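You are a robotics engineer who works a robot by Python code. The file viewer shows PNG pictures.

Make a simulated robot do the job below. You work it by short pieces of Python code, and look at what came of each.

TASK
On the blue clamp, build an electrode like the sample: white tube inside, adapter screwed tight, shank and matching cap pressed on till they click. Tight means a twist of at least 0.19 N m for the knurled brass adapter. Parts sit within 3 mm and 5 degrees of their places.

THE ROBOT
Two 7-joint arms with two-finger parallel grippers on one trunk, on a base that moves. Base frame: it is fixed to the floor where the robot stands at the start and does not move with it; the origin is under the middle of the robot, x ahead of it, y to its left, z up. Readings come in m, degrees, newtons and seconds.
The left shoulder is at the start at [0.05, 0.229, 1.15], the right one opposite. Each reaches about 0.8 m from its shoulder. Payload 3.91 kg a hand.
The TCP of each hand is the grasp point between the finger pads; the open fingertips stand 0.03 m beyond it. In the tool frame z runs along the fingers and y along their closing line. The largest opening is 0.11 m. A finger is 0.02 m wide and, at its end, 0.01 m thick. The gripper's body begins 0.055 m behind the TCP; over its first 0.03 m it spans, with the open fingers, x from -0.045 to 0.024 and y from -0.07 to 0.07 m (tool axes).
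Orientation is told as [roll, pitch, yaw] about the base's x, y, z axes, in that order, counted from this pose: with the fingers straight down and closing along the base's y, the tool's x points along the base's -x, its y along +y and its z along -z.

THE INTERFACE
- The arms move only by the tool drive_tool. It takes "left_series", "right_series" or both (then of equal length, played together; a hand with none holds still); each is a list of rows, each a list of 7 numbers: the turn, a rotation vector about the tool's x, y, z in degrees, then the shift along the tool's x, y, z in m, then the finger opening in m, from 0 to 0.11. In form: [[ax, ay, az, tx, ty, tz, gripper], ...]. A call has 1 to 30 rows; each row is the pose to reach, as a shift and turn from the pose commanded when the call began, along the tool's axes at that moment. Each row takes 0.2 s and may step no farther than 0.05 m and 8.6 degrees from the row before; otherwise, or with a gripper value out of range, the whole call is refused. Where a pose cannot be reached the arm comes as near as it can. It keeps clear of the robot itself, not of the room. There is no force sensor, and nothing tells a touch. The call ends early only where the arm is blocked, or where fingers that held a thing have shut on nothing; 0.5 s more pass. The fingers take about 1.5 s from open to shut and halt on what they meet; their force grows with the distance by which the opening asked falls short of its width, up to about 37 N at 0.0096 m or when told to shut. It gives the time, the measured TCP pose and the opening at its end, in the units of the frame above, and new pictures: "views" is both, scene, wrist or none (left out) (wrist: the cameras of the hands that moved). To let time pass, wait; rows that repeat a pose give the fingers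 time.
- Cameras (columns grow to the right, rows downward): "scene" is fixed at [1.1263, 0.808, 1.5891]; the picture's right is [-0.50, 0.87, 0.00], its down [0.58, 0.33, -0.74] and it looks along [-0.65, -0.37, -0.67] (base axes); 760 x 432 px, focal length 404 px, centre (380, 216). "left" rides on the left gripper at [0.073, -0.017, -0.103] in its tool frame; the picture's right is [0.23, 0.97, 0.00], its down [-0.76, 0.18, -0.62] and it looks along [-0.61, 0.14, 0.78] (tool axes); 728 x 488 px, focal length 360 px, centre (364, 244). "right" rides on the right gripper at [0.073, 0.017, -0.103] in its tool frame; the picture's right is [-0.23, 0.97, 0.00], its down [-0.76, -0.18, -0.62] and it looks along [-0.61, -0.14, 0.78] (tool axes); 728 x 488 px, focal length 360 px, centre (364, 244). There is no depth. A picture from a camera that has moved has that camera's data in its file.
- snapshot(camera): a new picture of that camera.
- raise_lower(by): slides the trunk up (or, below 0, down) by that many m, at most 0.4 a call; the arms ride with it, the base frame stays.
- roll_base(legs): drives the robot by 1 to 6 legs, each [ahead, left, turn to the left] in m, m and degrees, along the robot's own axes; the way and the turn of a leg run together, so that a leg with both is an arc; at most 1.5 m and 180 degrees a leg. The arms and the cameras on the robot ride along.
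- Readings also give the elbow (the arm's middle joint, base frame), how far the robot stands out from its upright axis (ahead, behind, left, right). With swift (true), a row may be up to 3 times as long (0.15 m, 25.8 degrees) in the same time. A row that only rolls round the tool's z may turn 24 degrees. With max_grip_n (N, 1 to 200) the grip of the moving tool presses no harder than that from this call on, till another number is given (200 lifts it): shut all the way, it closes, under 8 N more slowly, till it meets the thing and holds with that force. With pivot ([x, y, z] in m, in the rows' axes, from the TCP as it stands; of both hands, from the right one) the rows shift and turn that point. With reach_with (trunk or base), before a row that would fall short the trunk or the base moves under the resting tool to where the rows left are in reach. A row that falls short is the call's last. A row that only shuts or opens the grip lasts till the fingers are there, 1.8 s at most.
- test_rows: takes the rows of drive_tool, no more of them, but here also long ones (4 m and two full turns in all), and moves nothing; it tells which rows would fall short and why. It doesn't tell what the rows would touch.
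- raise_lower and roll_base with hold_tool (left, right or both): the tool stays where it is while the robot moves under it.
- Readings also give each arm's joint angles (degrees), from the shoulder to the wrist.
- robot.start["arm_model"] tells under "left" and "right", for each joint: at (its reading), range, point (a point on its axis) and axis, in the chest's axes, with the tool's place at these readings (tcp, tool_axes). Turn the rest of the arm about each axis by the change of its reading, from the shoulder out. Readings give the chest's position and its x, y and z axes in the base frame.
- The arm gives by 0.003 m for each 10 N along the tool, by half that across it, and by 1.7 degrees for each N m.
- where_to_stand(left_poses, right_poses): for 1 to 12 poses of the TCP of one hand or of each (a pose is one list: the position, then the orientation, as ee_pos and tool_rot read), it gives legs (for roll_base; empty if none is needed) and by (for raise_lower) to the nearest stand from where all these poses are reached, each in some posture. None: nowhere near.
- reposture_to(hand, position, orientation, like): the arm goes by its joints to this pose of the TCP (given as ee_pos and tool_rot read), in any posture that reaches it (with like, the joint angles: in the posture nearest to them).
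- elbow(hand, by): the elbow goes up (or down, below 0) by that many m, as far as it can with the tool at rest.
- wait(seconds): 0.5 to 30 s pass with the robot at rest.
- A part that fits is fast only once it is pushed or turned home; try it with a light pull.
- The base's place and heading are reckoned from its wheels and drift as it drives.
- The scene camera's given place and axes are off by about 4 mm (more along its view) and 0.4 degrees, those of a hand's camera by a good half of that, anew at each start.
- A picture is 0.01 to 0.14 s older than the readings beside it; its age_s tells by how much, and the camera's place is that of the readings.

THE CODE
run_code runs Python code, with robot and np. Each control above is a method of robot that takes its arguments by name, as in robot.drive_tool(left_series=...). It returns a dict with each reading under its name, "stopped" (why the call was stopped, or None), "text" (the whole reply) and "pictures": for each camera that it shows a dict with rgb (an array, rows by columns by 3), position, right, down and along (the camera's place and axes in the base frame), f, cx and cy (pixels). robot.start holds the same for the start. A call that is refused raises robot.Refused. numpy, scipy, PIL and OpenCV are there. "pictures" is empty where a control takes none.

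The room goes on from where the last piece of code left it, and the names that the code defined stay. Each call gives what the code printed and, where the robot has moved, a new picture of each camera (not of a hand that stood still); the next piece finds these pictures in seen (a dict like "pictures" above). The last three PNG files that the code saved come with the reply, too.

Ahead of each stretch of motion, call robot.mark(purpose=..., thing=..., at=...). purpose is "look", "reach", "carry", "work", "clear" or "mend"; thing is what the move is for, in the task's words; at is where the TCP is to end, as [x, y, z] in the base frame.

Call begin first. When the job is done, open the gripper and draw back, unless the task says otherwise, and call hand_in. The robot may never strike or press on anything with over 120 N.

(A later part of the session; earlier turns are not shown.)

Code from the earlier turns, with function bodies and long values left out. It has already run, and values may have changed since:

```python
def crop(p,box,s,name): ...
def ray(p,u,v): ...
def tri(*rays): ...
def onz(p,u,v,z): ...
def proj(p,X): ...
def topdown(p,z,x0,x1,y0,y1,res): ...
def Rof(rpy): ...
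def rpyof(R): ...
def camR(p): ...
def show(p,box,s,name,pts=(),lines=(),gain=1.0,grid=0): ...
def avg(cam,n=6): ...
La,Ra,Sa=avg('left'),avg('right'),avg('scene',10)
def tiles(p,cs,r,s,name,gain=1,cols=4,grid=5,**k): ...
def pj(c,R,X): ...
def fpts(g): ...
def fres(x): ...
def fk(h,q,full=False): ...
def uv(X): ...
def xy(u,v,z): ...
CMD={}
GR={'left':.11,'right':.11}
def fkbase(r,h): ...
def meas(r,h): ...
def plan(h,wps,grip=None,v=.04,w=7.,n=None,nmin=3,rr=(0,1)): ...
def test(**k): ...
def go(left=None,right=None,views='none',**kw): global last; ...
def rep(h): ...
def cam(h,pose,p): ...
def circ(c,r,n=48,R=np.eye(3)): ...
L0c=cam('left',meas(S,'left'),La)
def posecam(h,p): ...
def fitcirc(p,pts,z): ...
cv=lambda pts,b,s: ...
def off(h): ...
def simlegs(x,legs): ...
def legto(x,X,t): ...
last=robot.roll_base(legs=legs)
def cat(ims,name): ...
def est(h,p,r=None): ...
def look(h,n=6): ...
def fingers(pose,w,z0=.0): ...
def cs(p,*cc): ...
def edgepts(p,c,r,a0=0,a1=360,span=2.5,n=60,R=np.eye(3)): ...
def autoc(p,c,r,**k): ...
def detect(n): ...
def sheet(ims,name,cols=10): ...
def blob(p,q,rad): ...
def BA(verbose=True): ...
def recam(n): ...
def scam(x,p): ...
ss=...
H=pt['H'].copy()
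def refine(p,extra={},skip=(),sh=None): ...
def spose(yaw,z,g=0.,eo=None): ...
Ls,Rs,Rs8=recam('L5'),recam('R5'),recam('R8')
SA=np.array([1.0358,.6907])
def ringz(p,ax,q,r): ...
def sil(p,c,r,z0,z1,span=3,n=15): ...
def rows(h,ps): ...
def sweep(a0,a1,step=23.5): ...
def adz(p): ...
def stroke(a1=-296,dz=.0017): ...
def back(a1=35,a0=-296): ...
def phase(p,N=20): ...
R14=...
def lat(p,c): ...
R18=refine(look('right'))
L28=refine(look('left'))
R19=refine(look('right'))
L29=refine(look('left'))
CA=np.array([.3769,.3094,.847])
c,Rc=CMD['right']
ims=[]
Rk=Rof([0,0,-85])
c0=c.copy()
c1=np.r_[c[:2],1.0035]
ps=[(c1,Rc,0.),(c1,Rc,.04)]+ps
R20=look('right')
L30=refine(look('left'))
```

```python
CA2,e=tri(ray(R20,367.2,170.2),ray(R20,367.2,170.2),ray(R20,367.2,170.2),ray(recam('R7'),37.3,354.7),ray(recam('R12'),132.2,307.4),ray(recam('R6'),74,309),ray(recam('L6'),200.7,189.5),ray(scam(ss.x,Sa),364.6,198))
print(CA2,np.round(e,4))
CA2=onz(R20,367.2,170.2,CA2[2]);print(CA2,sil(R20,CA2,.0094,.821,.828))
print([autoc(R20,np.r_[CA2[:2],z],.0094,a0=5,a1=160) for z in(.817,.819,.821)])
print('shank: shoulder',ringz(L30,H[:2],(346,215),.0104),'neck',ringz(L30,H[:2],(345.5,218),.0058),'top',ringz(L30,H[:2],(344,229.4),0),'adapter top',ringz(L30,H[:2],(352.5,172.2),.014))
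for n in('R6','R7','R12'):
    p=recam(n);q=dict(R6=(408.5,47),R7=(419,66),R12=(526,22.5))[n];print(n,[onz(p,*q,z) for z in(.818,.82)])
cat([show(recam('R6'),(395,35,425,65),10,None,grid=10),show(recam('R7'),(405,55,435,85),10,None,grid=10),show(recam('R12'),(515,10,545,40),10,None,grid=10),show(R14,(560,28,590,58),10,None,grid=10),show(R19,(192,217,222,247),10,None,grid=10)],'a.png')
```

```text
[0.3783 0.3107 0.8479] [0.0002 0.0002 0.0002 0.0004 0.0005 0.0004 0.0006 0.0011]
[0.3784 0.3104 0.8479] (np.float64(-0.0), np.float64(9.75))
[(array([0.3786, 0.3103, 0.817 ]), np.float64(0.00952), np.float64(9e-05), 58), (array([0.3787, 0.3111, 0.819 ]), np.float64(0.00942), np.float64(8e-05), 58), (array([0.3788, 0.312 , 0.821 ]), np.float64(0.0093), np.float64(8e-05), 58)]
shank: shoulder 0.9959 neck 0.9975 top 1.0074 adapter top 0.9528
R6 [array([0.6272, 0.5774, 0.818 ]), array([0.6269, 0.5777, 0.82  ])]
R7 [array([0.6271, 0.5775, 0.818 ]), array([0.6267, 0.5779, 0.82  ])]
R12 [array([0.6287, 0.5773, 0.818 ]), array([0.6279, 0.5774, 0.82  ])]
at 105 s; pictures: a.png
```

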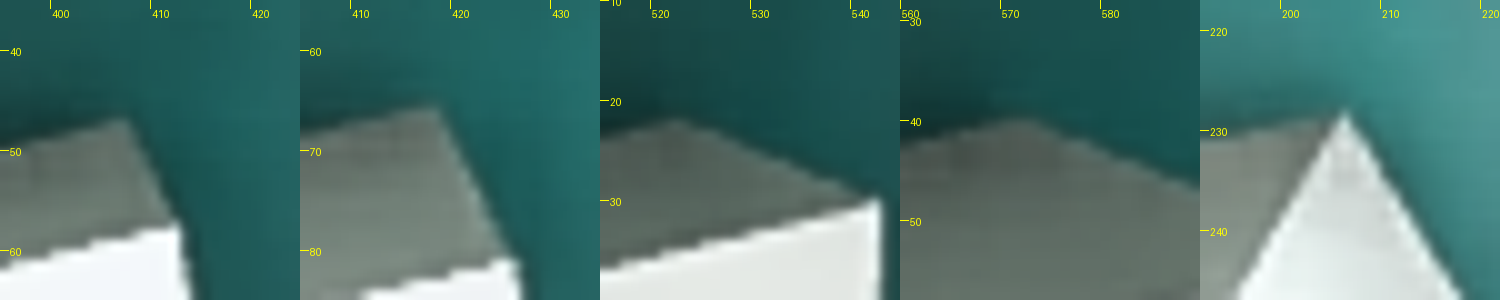

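```python
print('table',tri(ray(recam('R6'),407.7,46.8),ray(recam('R7'),418.7,65.5),ray(recam('R12'),522.8,21.8),ray(R14,572.3,39.8),ray(R19,206.3,228.2),ray(recam('L5'),244.5,105)))
tg=np.array([.3785,.3106,.8512])-[-.0011,.0013,-.0013]
r=go(right=plan('right',[(tg,None)],grip=.032,n=4))
R21=look('right');t,R=R21['pose']
print(sil(R21,t,.0094,.821,.828),[autoc(R21,np.r_[CA2[:2],z],.0094,a0=15,a1=150,span=4) for z in(.817,.818,.819)])
show(R21,(320,135,405,235),10,'a.png',grid=10,gain=1.4,lines=cs(R21,(CA2,.0022),(np.r_[CA2[:2],.818],.0094)));
```

```text
table (array([0.6264, 0.5776, 0.8189]), [0.00012105328279916627, 0.0003606813129664301, 0.00028834422278888234, 0.0002005964627313473, 6.040002306417937e-05, 0.0002576756187515167])
right t 105.9 cmd [0.3796 0.3093 0.8525] [  0.   0. -85.] meas [0.3791, 0.3098, 0.8508] [-0.3, 0.0, -84.9] w 0.0312 
   fk [0.3791 0.3091 0.8518] [ -0.33   0.09 -84.81] q [80.7, 25.1, -95.6, 28.0, -85.8, 78.3, -157.6] chest [0.4333, 1.0262, 1.1507]
right est [0.3782 0.3095 0.8508] [ -0.36   0.06 -84.86] est-cmd mm [-1.4  0.2 -1.7]
(np.float64(-0.52), np.float64(9.71)) [(array([0.3779, 0.3097, 0.817 ]), np.float64(0.00954), np.float64(8e-05), 58), (array([0.378 , 0.3102, 0.818 ]), np.float64(0.00948), np.float64(8e-05), 58), (array([0.3781, 0.3107, 0.819 ]), np.float64(0.00944), np.float64(8e-05), 57)]
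at 106 s; pictures: scene, right, a.png
```

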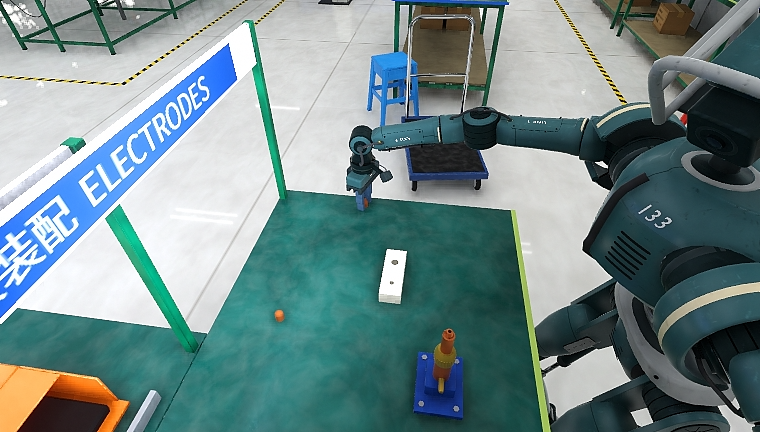

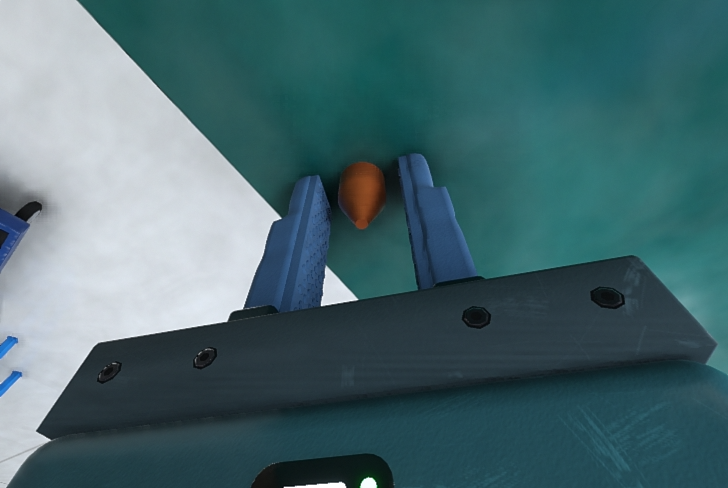

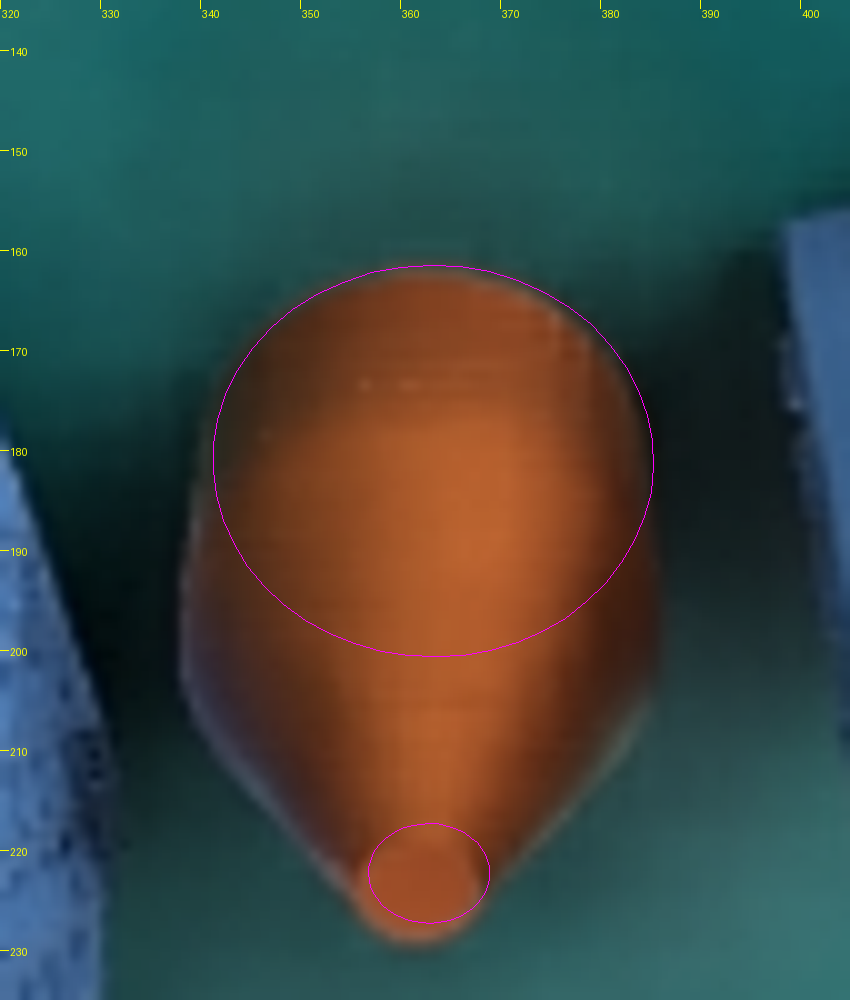

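```python
c=CMD['right'][0]+[-.0002,.0004,.0003]
r=go(right=[(c,Rk,.026),(c,Rk,0.),(c,Rk,0.)])
R22=look('right')
Rp=Rof([0,0,-100]);tg=np.array([.7528,.7378,1.049])
ps=plan('right',[c+[0,0,.17],tg+[0,0,.04],(tg,Rp)],v=.042,rr=(.1,.9));print(np.array([p[0] for p in ps])[[0,1,2,3,-5,-4,-3,-2,-1]])
rt=robot.test_rows(right_series=rows('right',ps))['text'];print(rt)
if .014<last['right_width']<.021 and rt.startswith('every'):
    robot.mark(purpose='carry',thing='matching cap',at=[.752,.738,1.03])
    r=go(right=ps)
    R23=refine(look('right'));L31=refine(look('left'))
    cat([show(R22,(325,125,400,240),6,None,grid=10,gain=1.3),show(R23,(325,125,400,240),6,None,grid=10,gain=1.3),show(L31,(315,195,370,280),10,None,grid=10,gain=1.3)],'a.png')
```

```text
right t 107.1 cmd [0.3794 0.3097 0.8528] [  0.   0. -85.] meas [0.378, 0.3104, 0.8519] [-0.2, 0.1, -85.3] w 0.0178 
   fk [0.3793 0.3088 0.8531] [ -0.17   0.1  -85.24] q [80.8, 25.1, -95.5, 27.9, -85.7, 78.4, -157.3] chest [0.4333, 1.0262, 1.1507]
right est [0.3781 0.3088 0.851 ] [ -0.25   0.11 -85.28] est-cmd mm [-1.3 -0.9 -1.8]
[[0.3795 0.3098 0.861 ]
 [0.3813 0.3118 0.8853]
 [0.3894 0.3211 0.9241]
 [0.404  0.3379 0.9582]
 [0.6829 0.6576 1.0706]
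 [0.7097 0.6884 1.0706]
 [0.7364 0.719  1.0663]
 [0.7509 0.7356 1.0564]
 [0.7528 0.7378 1.049 ]]
every row is in reach
right t 111.4 cmd [0.7528 0.7378 1.049 ] [   0.    0. -100.] meas [0.7531, 0.7375, 1.0475] [0.0, 0.0, -100.1] w 0.0178 
   fk [0.7529 0.7369 1.0478] [   0.02   -0.06 -100.02] q [105.4, -16.1, -91.3, 65.1, -74.3, 91.2, -64.1] chest [0.4331, 1.0268, 1.1488]
right est [0.7529 0.7365 1.047 ] [  -0.     -0.05 -100.12] est-cmd mm [ 0.1 -1.3 -2. ]
refined [0.7528 0.7359 1.0475] [  -0.     -0.07 -100.13] ['b0', 'b2', 'r0'] [-0.3  0.2  0.3 -0.2  0.   0.2] -cmd [-0.  -1.9 -1.5]
left est [0.9011 0.8995 1.0683] [  -0.21  -38.04 -134.76] est-cmd mm [ 1.1 -0.5 -1.7]
refined [0.9007 0.8989 1.0682] [  -0.18  -38.05 -134.83] ['b1', 'r0'] [ 0.4 -0.4 -0.4  0.4] -cmd [ 0.7 -1.1 -1.8]
at 111 s; pictures: scene, right, a.png
```

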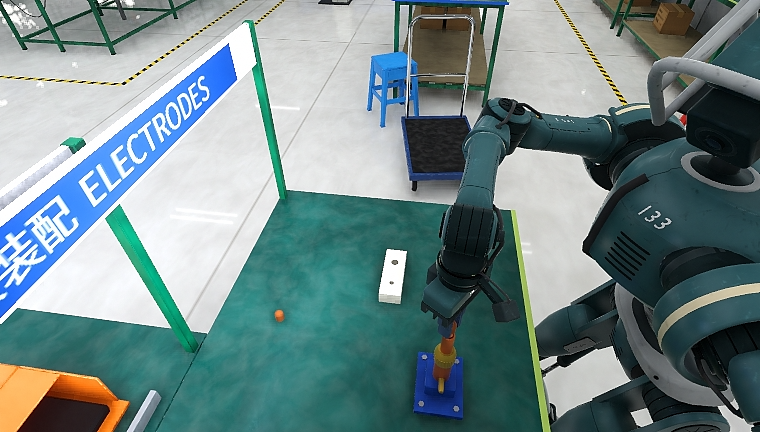

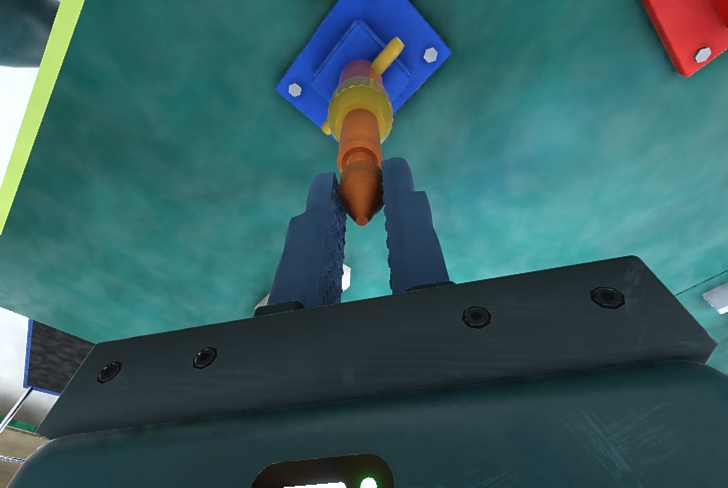

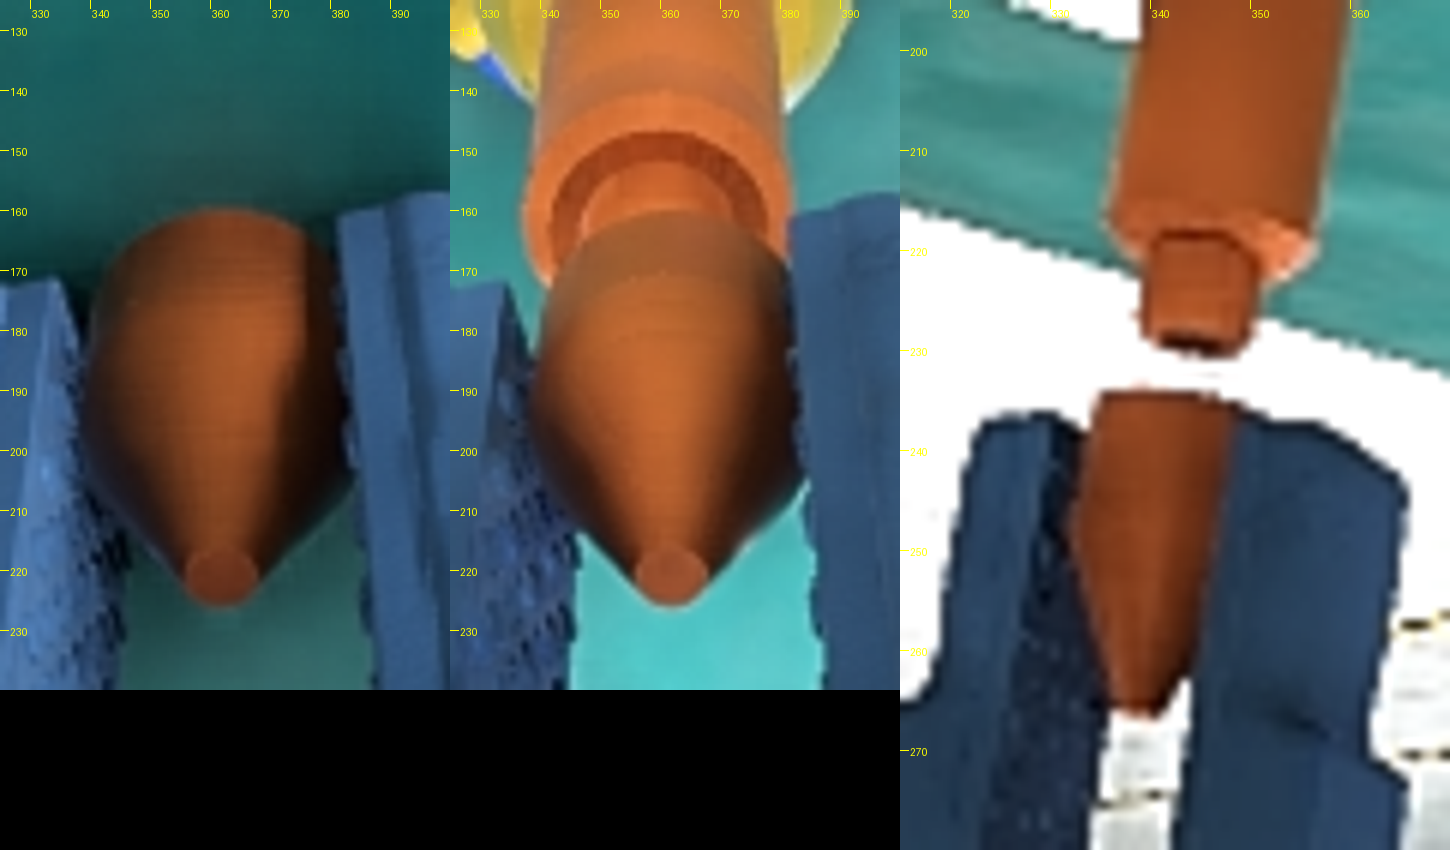

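```python
t,R=R23['pose']
tip,e=tri(ray(R23,361.8,221),ray(L31,338.7,266.2));print('tip',tip,e,tip-t)
print('bottom z',ringz(L31,tip[:2],(343,234.2),.0094))
print([autoc(R23,np.r_[tip[:2],z],.0094,a0=15,a1=130) for z in(1.0135,1.0145,1.0155)])
print('shoulder',[autoc(R23,np.r_[H[:2],z],.0104,a0=-20,a1=170) for z in(.9958,.9968)])
print('adapter',autoc(R23,np.r_[H[:2],.9536],.014,a0=-20,a1=170))
print('R lat',sil(R23,H,.0104,.965,.99),lat(R23,H),'L lat',sil(L31,H,.0104,.965,.99),sil(L31,H,.0058,.999,1.005),'cap cone',sil(L31,H,.0042,1.039,1.041),lat(L31,H))
```

```text
tip [0.7528 0.7375 1.0443] [0.00029027287667295044, 0.00029027287667323916] [-0.      0.0016 -0.0032]
bottom z 1.015
[(array([0.7529, 0.7367, 1.0135]), np.float64(0.0096), np.float64(0.0001), 54), (array([0.7531, 0.7373, 1.0145]), np.float64(0.0095), np.float64(0.0001), 53), (array([0.7534, 0.7379, 1.0155]), np.float64(0.00934), np.float64(0.00014), 54)]
shoulder [(array([0.7518, 0.7372, 0.9958]), np.float64(0.01066), np.float64(0.00013), 52), (array([0.752 , 0.7376, 0.9968]), np.float64(0.01059), np.float64(0.00012), 52)]
adapter (array([0.752 , 0.7376, 0.9536]), np.float64(0.01407), np.float64(0.00019), 54)
R lat (np.float64(0.1), np.float64(10.45)) [ 0.909  -0.4167] L lat (np.float64(-0.05), np.float64(10.05)) (np.float64(0.0), np.float64(5.9)) cap cone (np.float64(0.57), np.float64(3.44)) [ 0.7616 -0.6481]
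at 111 s; pictures: none, as the robot has not moved
```

```python
c=CMD['right'][0]+[-.0009,.0002,0]
r=go(right=[(np.r_[c[:2],z],Rp,0.) for z in(1.048,1.0455,1.043,1.040,1.037,1.035)])
R24=refine(look('right'));L32=refine(look('left'));t,R=R24['pose']
print('cap',autoc(R24,np.r_[H[:2],t[2]-.033],.0094,a0=15,a1=130),'adapter',autoc(R24,np.r_[H[:2],.9536],.014,a0=-20,a1=170))
cat([show(R23,(325,125,400,240),6,None,grid=10,gain=1.3),show(R24,(325,125,400,240),6,None,grid=10,gain=1.3),show(L32,(315,195,370,280),10,None,grid=10,gain=1.3)],'a.png')
```

```text
right t 112.9 cmd [0.7519 0.738  1.035 ] [   0.    0. -100.] meas [0.7528, 0.7392, 1.0328] [0.0, 0.0, -100.1] w 0.0178 
   fk [0.7521 0.7383 1.0332] [   0.     -0.14 -100.03] q [104.1, -15.9, -92.4, 66.4, -75.2, 89.8, -63.3] chest [0.4331, 1.0268, 1.1488]
right est [0.7519 0.7378 1.0327] [   0.     -0.07 -100.08] est-cmd mm [ 0.  -0.2 -2.3]
refined [0.752  0.7378 1.0328] [   0.01   -0.07 -100.09] ['b0', 'b2'] [-0.1 -0.1  0.1  0.2] -cmd [ 0.1 -0.2 -2.2]
left est [0.9011 0.8996 1.0683] [  -0.21  -38.04 -134.76] est-cmd mm [ 1.1 -0.4 -1.7]
refined [0.9007 0.899  1.0682] [  -0.18  -38.05 -134.83] ['b1', 'r0'] [ 0.4 -0.4 -0.3  0.4] -cmd [ 0.7 -1.  -1.8]
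cap (array([0.7522, 0.7385, 0.9998]), np.float64(0.01008), np.float64(0.00011), 44) adapter (array([0.752 , 0.7376, 0.9536]), np.float64(0.01401), np.float64(0.00013), 58)
at 113 s; pictures: scene, right, a.png
```

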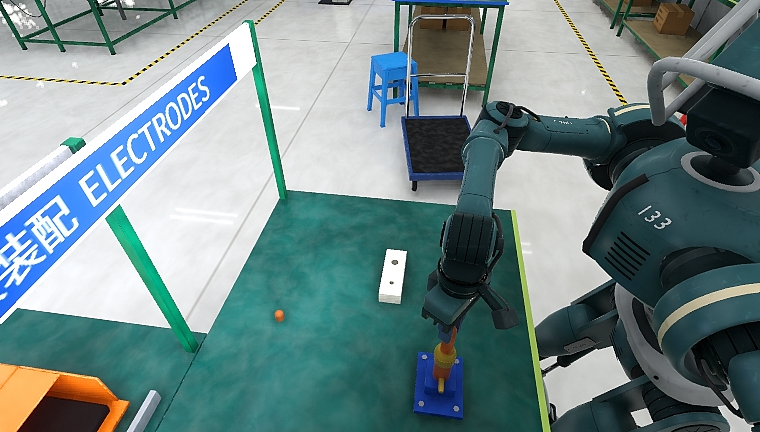

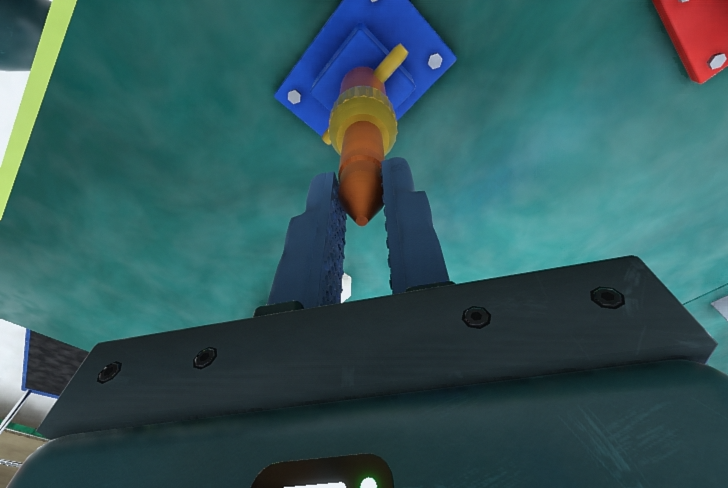

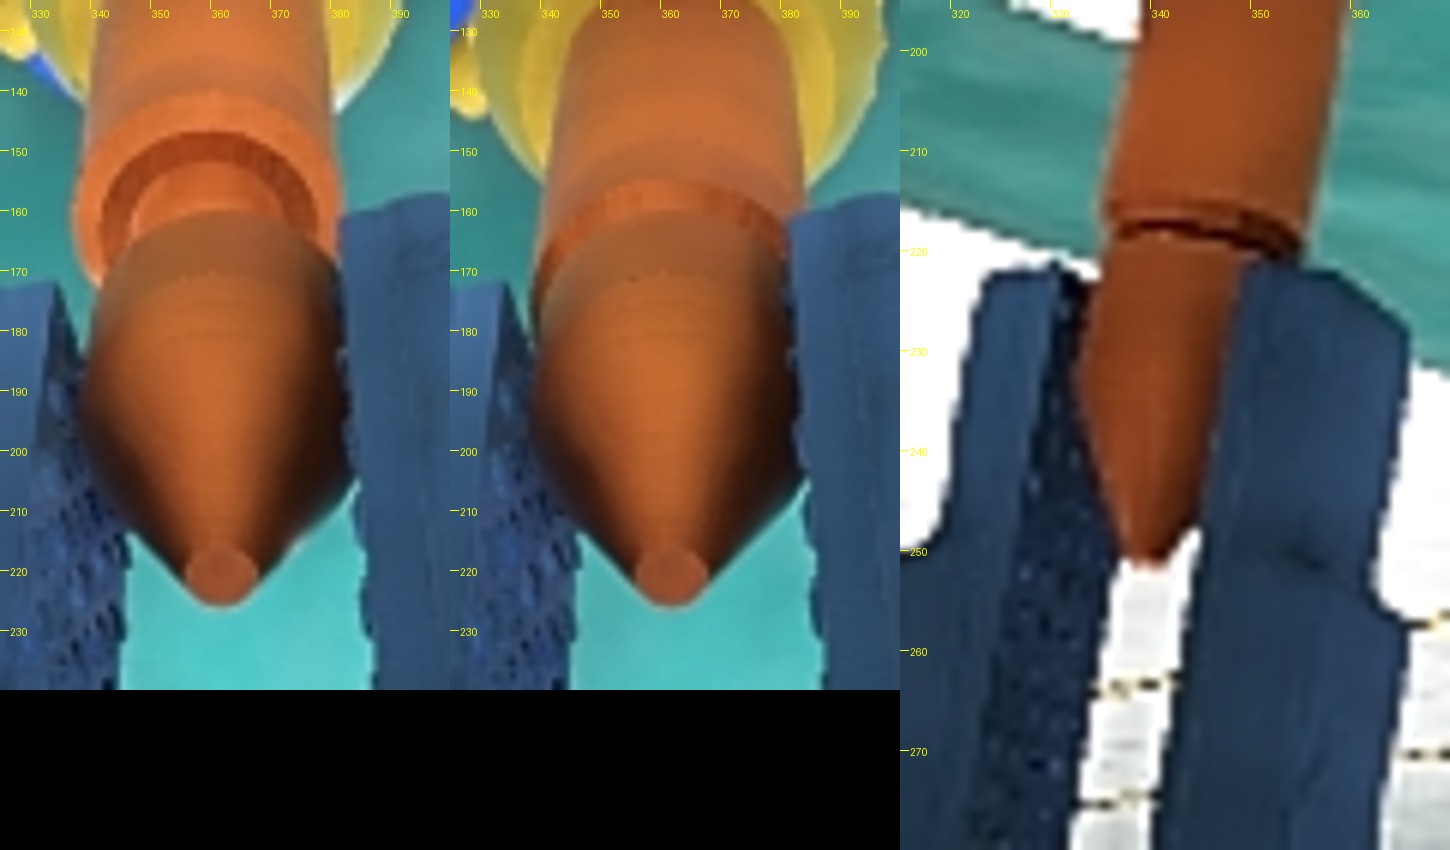

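```python
c=CMD['right'][0]+[-.0001,-.0004,0]
robot.mark(purpose='work',thing='matching cap',at=[.752,.7375,1.031])
r=go(right=[(np.r_[c[:2],z],Rp,0.) for z in(1.033,1.030,1.027,1.0245,1.0225)])
R25=refine(look('right'));L33=refine(look('left'))
cat([show(R24,(325,125,400,240),6,None,grid=10,gain=1.3),show(R25,(325,125,400,240),6,None,grid=10,gain=1.3),show(L33,(315,195,370,280),10,None,grid=10,gain=1.3)],'a.png')
```

```text
right t 114.2 cmd [0.7518 0.7376 1.0225] [   0.    0. -100.] meas [0.7524, 0.7366, 1.0317] [0.6, -0.4, -100.2] w 0.0178 
   fk [0.7518 0.7379 1.0322] [   0.51   -0.2  -100.26] q [103.8, -15.6, -92.5, 66.7, -75.7, 89.3, -63.1] chest [0.4323, 1.0285, 1.1494]
right est [0.7516 0.7359 1.031 ] [   0.53   -0.29 -100.24] est-cmd mm [-0.2 -1.7  8.5]
refined [0.7512 0.7365 1.0312] [   0.52   -0.28 -100.25] ['b0', 'b2'] [-0.5 -0.2  0.2  0.2] -cmd [-0.6 -1.1  8.7]
left est [0.9    0.8997 1.0699] [  -0.06  -38.01 -134.87] est-cmd mm [ 0.  -0.3 -0.1]
refined [0.8997 0.8993 1.0684] [  -0.06  -38.02 -134.91] ['b1', 'r0'] [ 0.6 -0.3 -0.6  0. ] -cmd [-0.3 -0.7 -1.6]
at 114 s; pictures: scene, a.png
```

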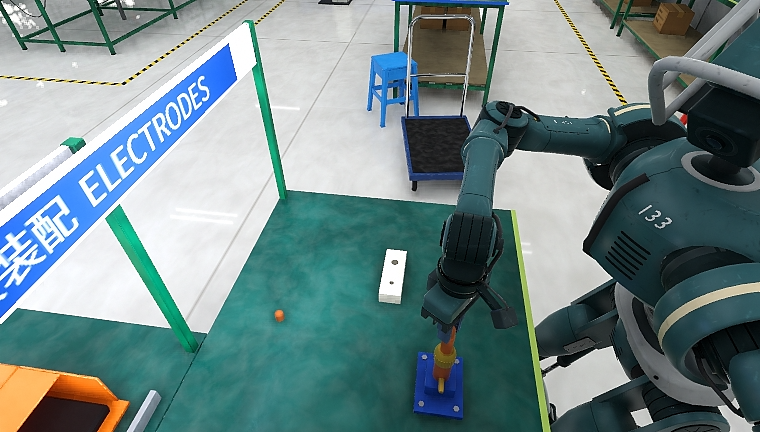

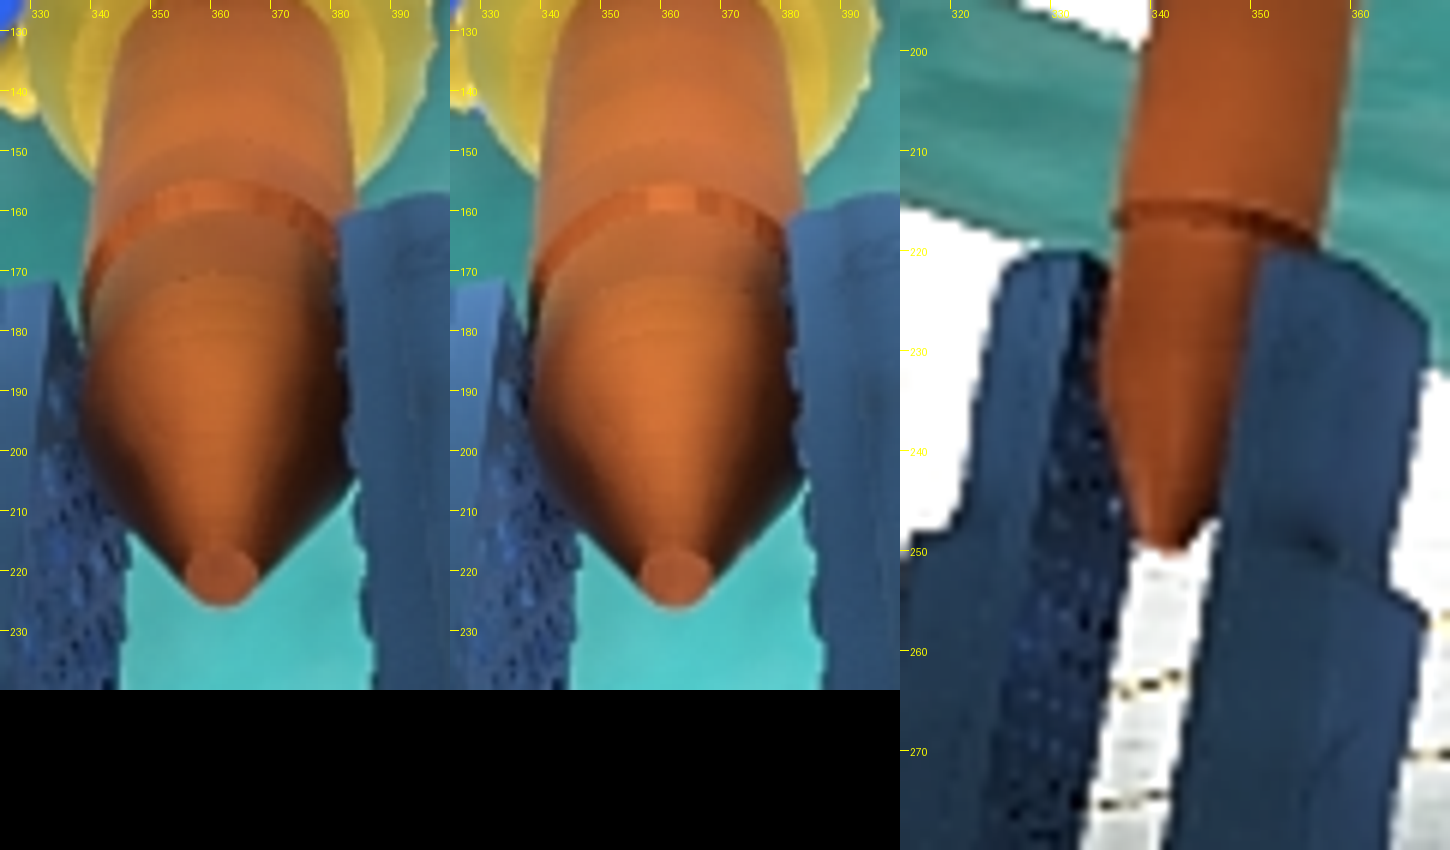

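```python
r=go(right=[(np.r_[c[:2],z],Rp,0.) for z in(1.027,1.0315,1.0343,1.0353)])
R26=refine(look('right'));L34=refine(look('left'))
cat([show(R25,(325,125,400,240),6,None,grid=10,gain=1.3),show(R26,(325,125,400,240),6,None,grid=10,gain=1.3),show(L34,(315,195,370,280),10,None,grid=10,gain=1.3)],'a.png')
```

```text
right t 115.2 cmd [0.7518 0.7376 1.0353] [   0.    0. -100.] meas [0.7525, 0.7366, 1.0318] [0.4, -0.2, -100.3] w 0.0178 
   fk [0.7515 0.7368 1.0308] [   0.32   -0.13 -100.09] q [104.7, -15.5, -93.4, 67.1, -74.4, 88.6, -63.2] chest [0.4333, 1.0261, 1.1482]
right est [0.7518 0.7363 1.0312] [   0.31   -0.17 -100.18] est-cmd mm [-0.  -1.3 -4.1]
refined [0.7514 0.7363 1.0313] [   0.3    -0.17 -100.18] ['b0', 'b2'] [-0.2 -0.1  0.1  0.1] -cmd [-0.4 -1.3 -4. ]
left est [0.9017 0.8992 1.069 ] [  -0.23  -38.08 -134.78] est-cmd mm [ 1.7 -0.8 -1. ]
refined [0.9015 0.8988 1.0687] [  -0.2   -38.08 -134.84] ['b1', 'r0'] [ 0.4 -0.5 -0.3  0.4] -cmd [ 1.5 -1.2 -1.3]
at 115 s; pictures: scene, a.png
```

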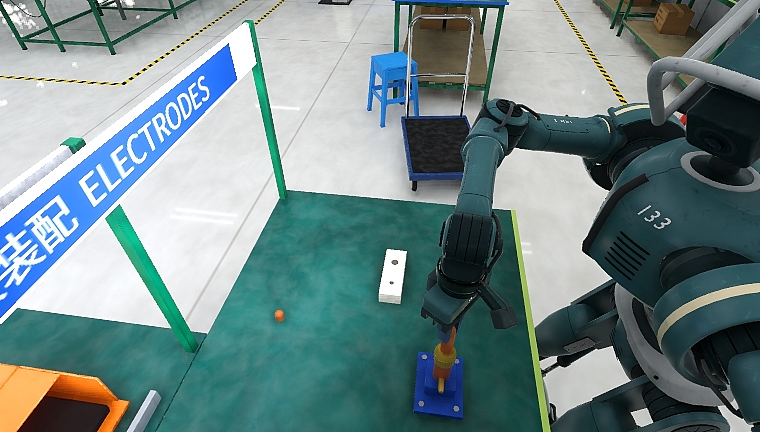

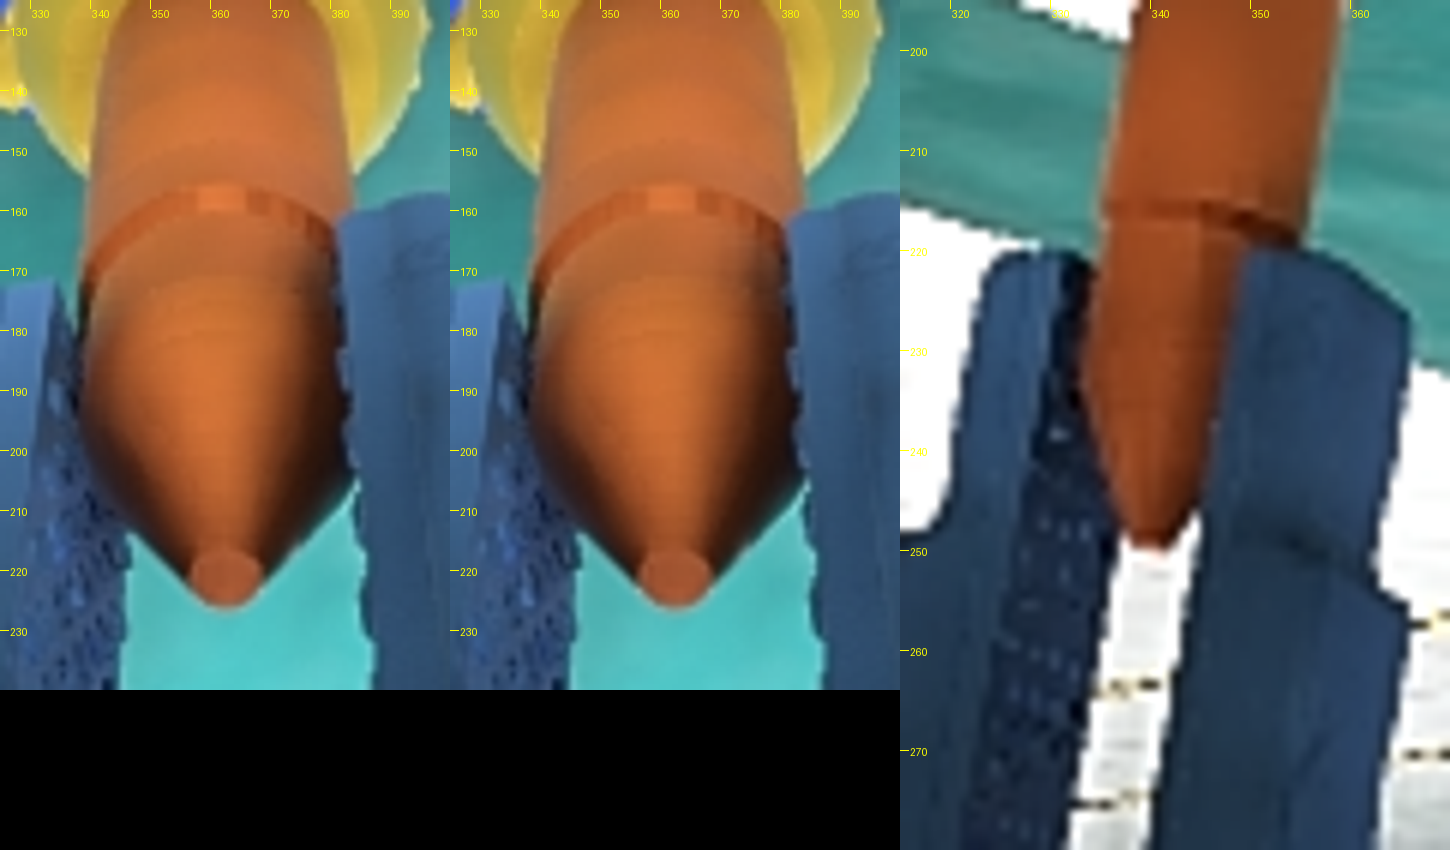

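```python
c0=CMD['right'][0].copy();c1=np.r_[c0[:2],1.033];end=np.array([.63,.73,1.14])
robot.mark(purpose='clear',thing='matching cap',at=list(end))
CMD['right']=(c1,Rp);GR['right']=.04
ps=plan('right',[c1+[0,0,.04],c1+[0,0,.09],(end,Rp)],grip=.09,v=.035)
CMD['right']=(c0,Rp);GR['right']=0.
r=go(right=[(c1,Rp,0.),(c1,Rp,.04)]+ps)
L35=refine(look('left'));R27=refine(look('right'));S35=avg('scene')
print('lateral L',[sil(L35,H,r_,a,b) for r_,a,b in((.016,.895,.912),(.0187,.925,.938),(.0104,.96,.972),(.0104,.98,.992),(.0095,1.001,1.009))])
rings=[(.9222,.0187),(.941,.019),(.9536,.014),(.9966,.0104),(1.0288,.0022)]
cat([show(L35,(315,125,395,260),7,None,gain=1.3,lines=cs(L35,*[(np.r_[H[:2],z],r_) for z,r_ in rings])).rotate(180),show(Ls,(505,90,585,225),7,None,gain=1.3,lines=cs(Ls,*[(np.r_[SA,z],r_) for z,r_ in rings])).rotate(180)],'a.png')
cat([show(q,(260,185,490,425),3,None) for q in(Sa,S35)],'b.png')
```

```text
right t 117.9 cmd [0.63 0.73 1.14] [   0.    0. -100.] meas [0.629, 0.7304, 1.1392] [-0.1, 0.0, -100.3] w 0.0902 
   fk [0.6277 0.7303 1.1385] [  -0.09   -0.1  -100.18] q [113.9, 5.9, -82.6, 92.4, -65.6, 98.3, -55.3] chest [0.4315, 1.0274, 1.1495]
left est [0.9003 0.8998 1.0684] [  -0.17  -38.09 -134.75] est-cmd mm [ 0.3 -0.2 -1.6]
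refined [0.9004 0.8993 1.0682] [  -0.12  -38.08 -134.83] ['b1', 'r0'] [ 0.4 -0.6 -0.3  0.6] -cmd [ 0.4 -0.7 -1.8]
right est [0.629  0.7296 1.1386] [  -0.13   -0.04 -100.24] est-cmd mm [-1.  -0.4 -1.4]
refined [0.6292 0.7298 1.1386] [  -0.12   -0.04 -100.23] ['b3'] [ 0.1 -0.1] -cmd [-0.8 -0.2 -1.4]
lateral L [(np.float64(-0.31), np.float64(15.69)), (np.float64(-0.2), np.float64(19.31)), (np.float64(-0.3), np.float64(10.1)), (np.float64(-0.49), np.float64(10.0)), (np.float64(-0.39), np.float64(9.3))]
at 118 s; pictures: scene, right, a.png, b.png
```

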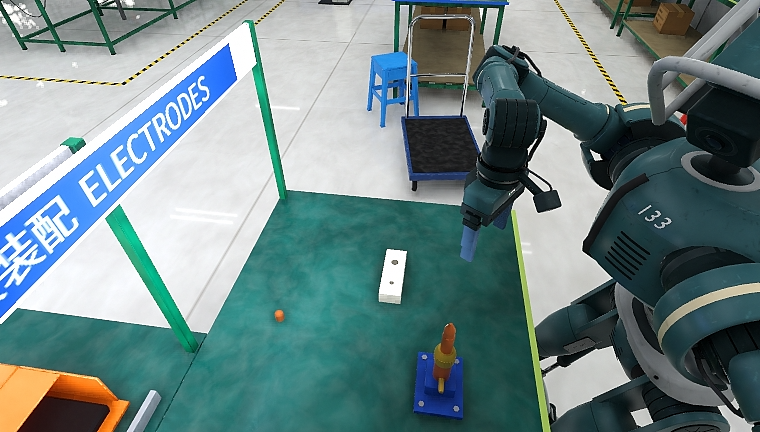

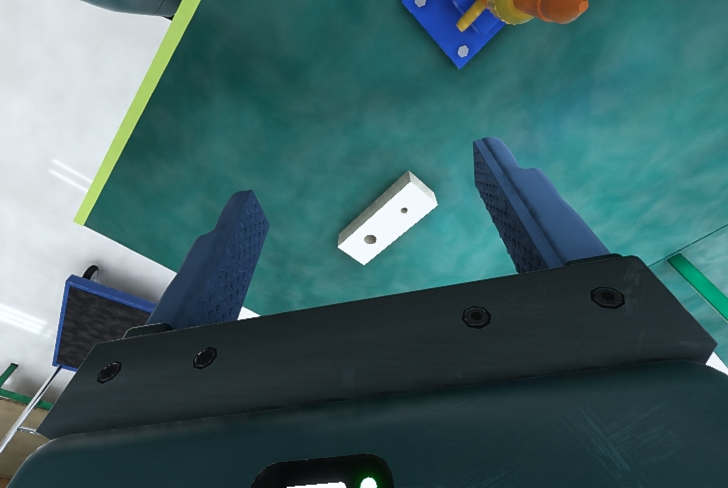

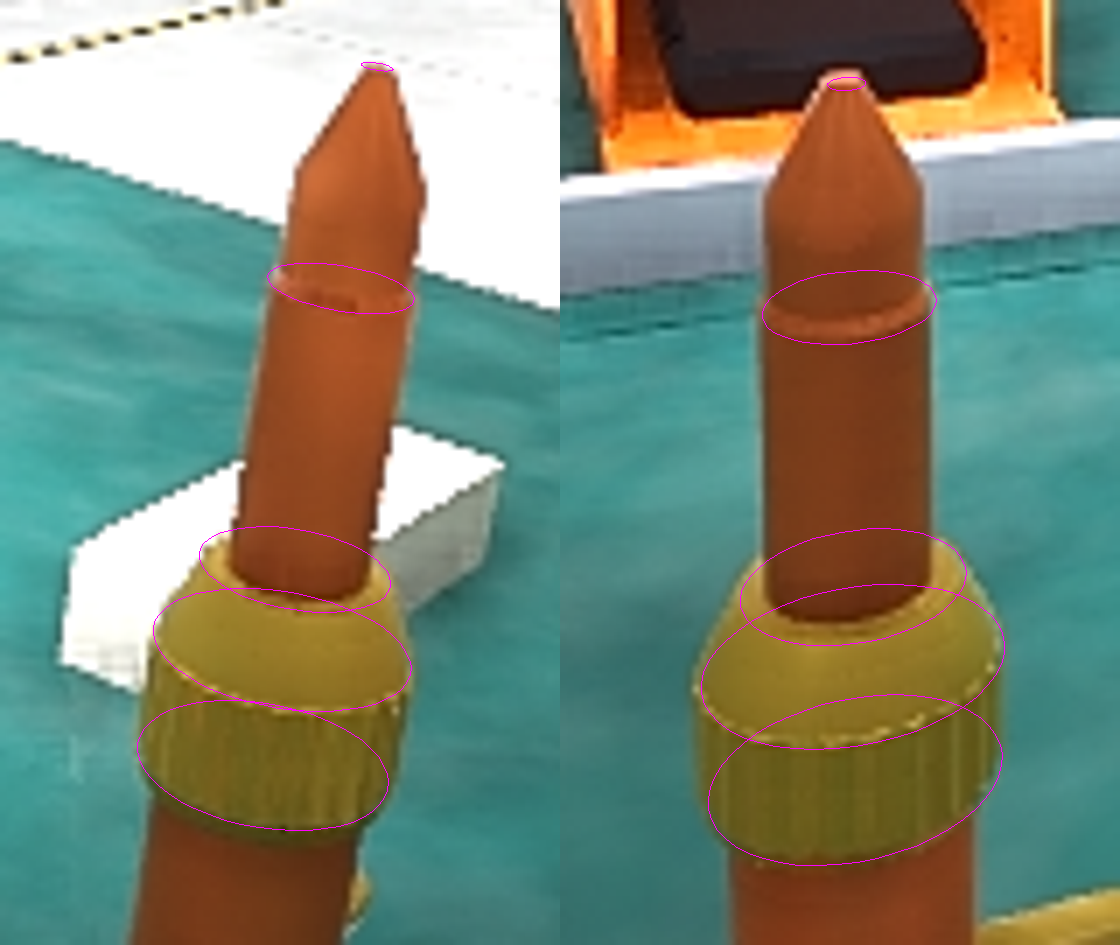

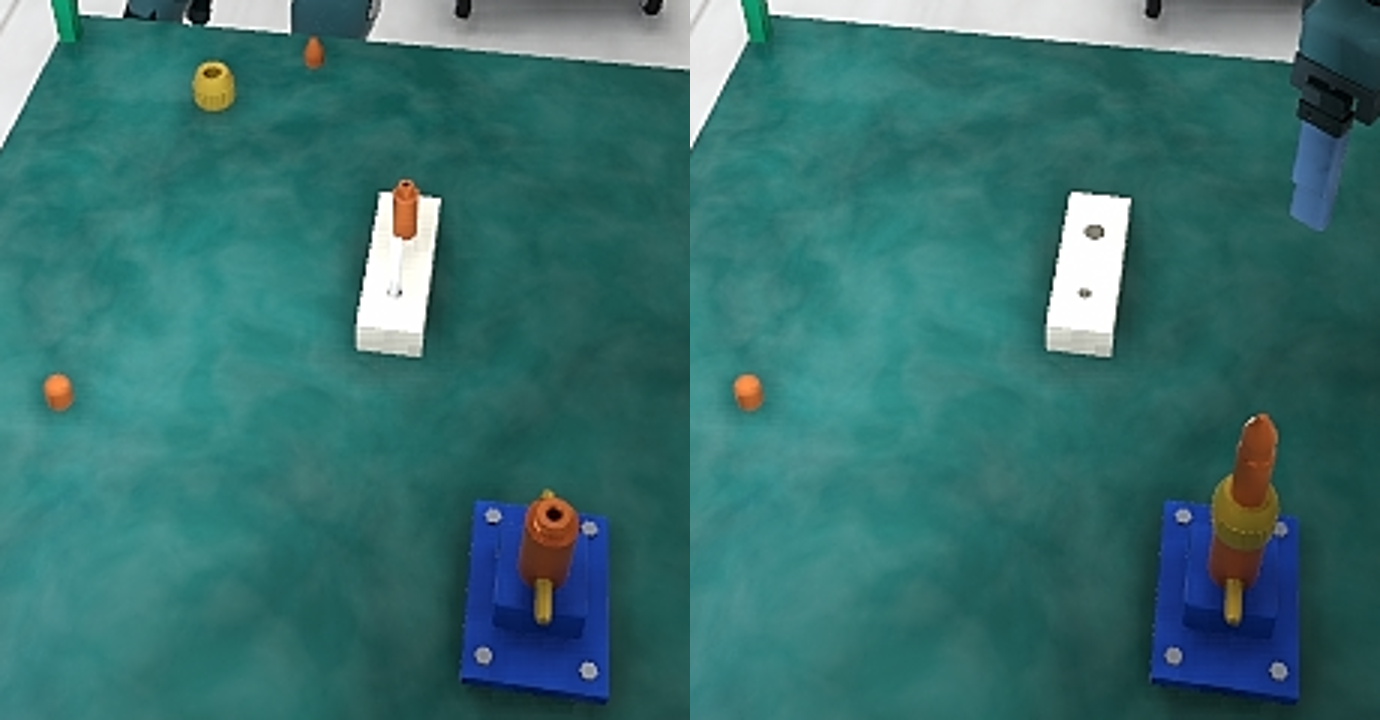

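Request:
hand_in()

```text
Handed in.
```

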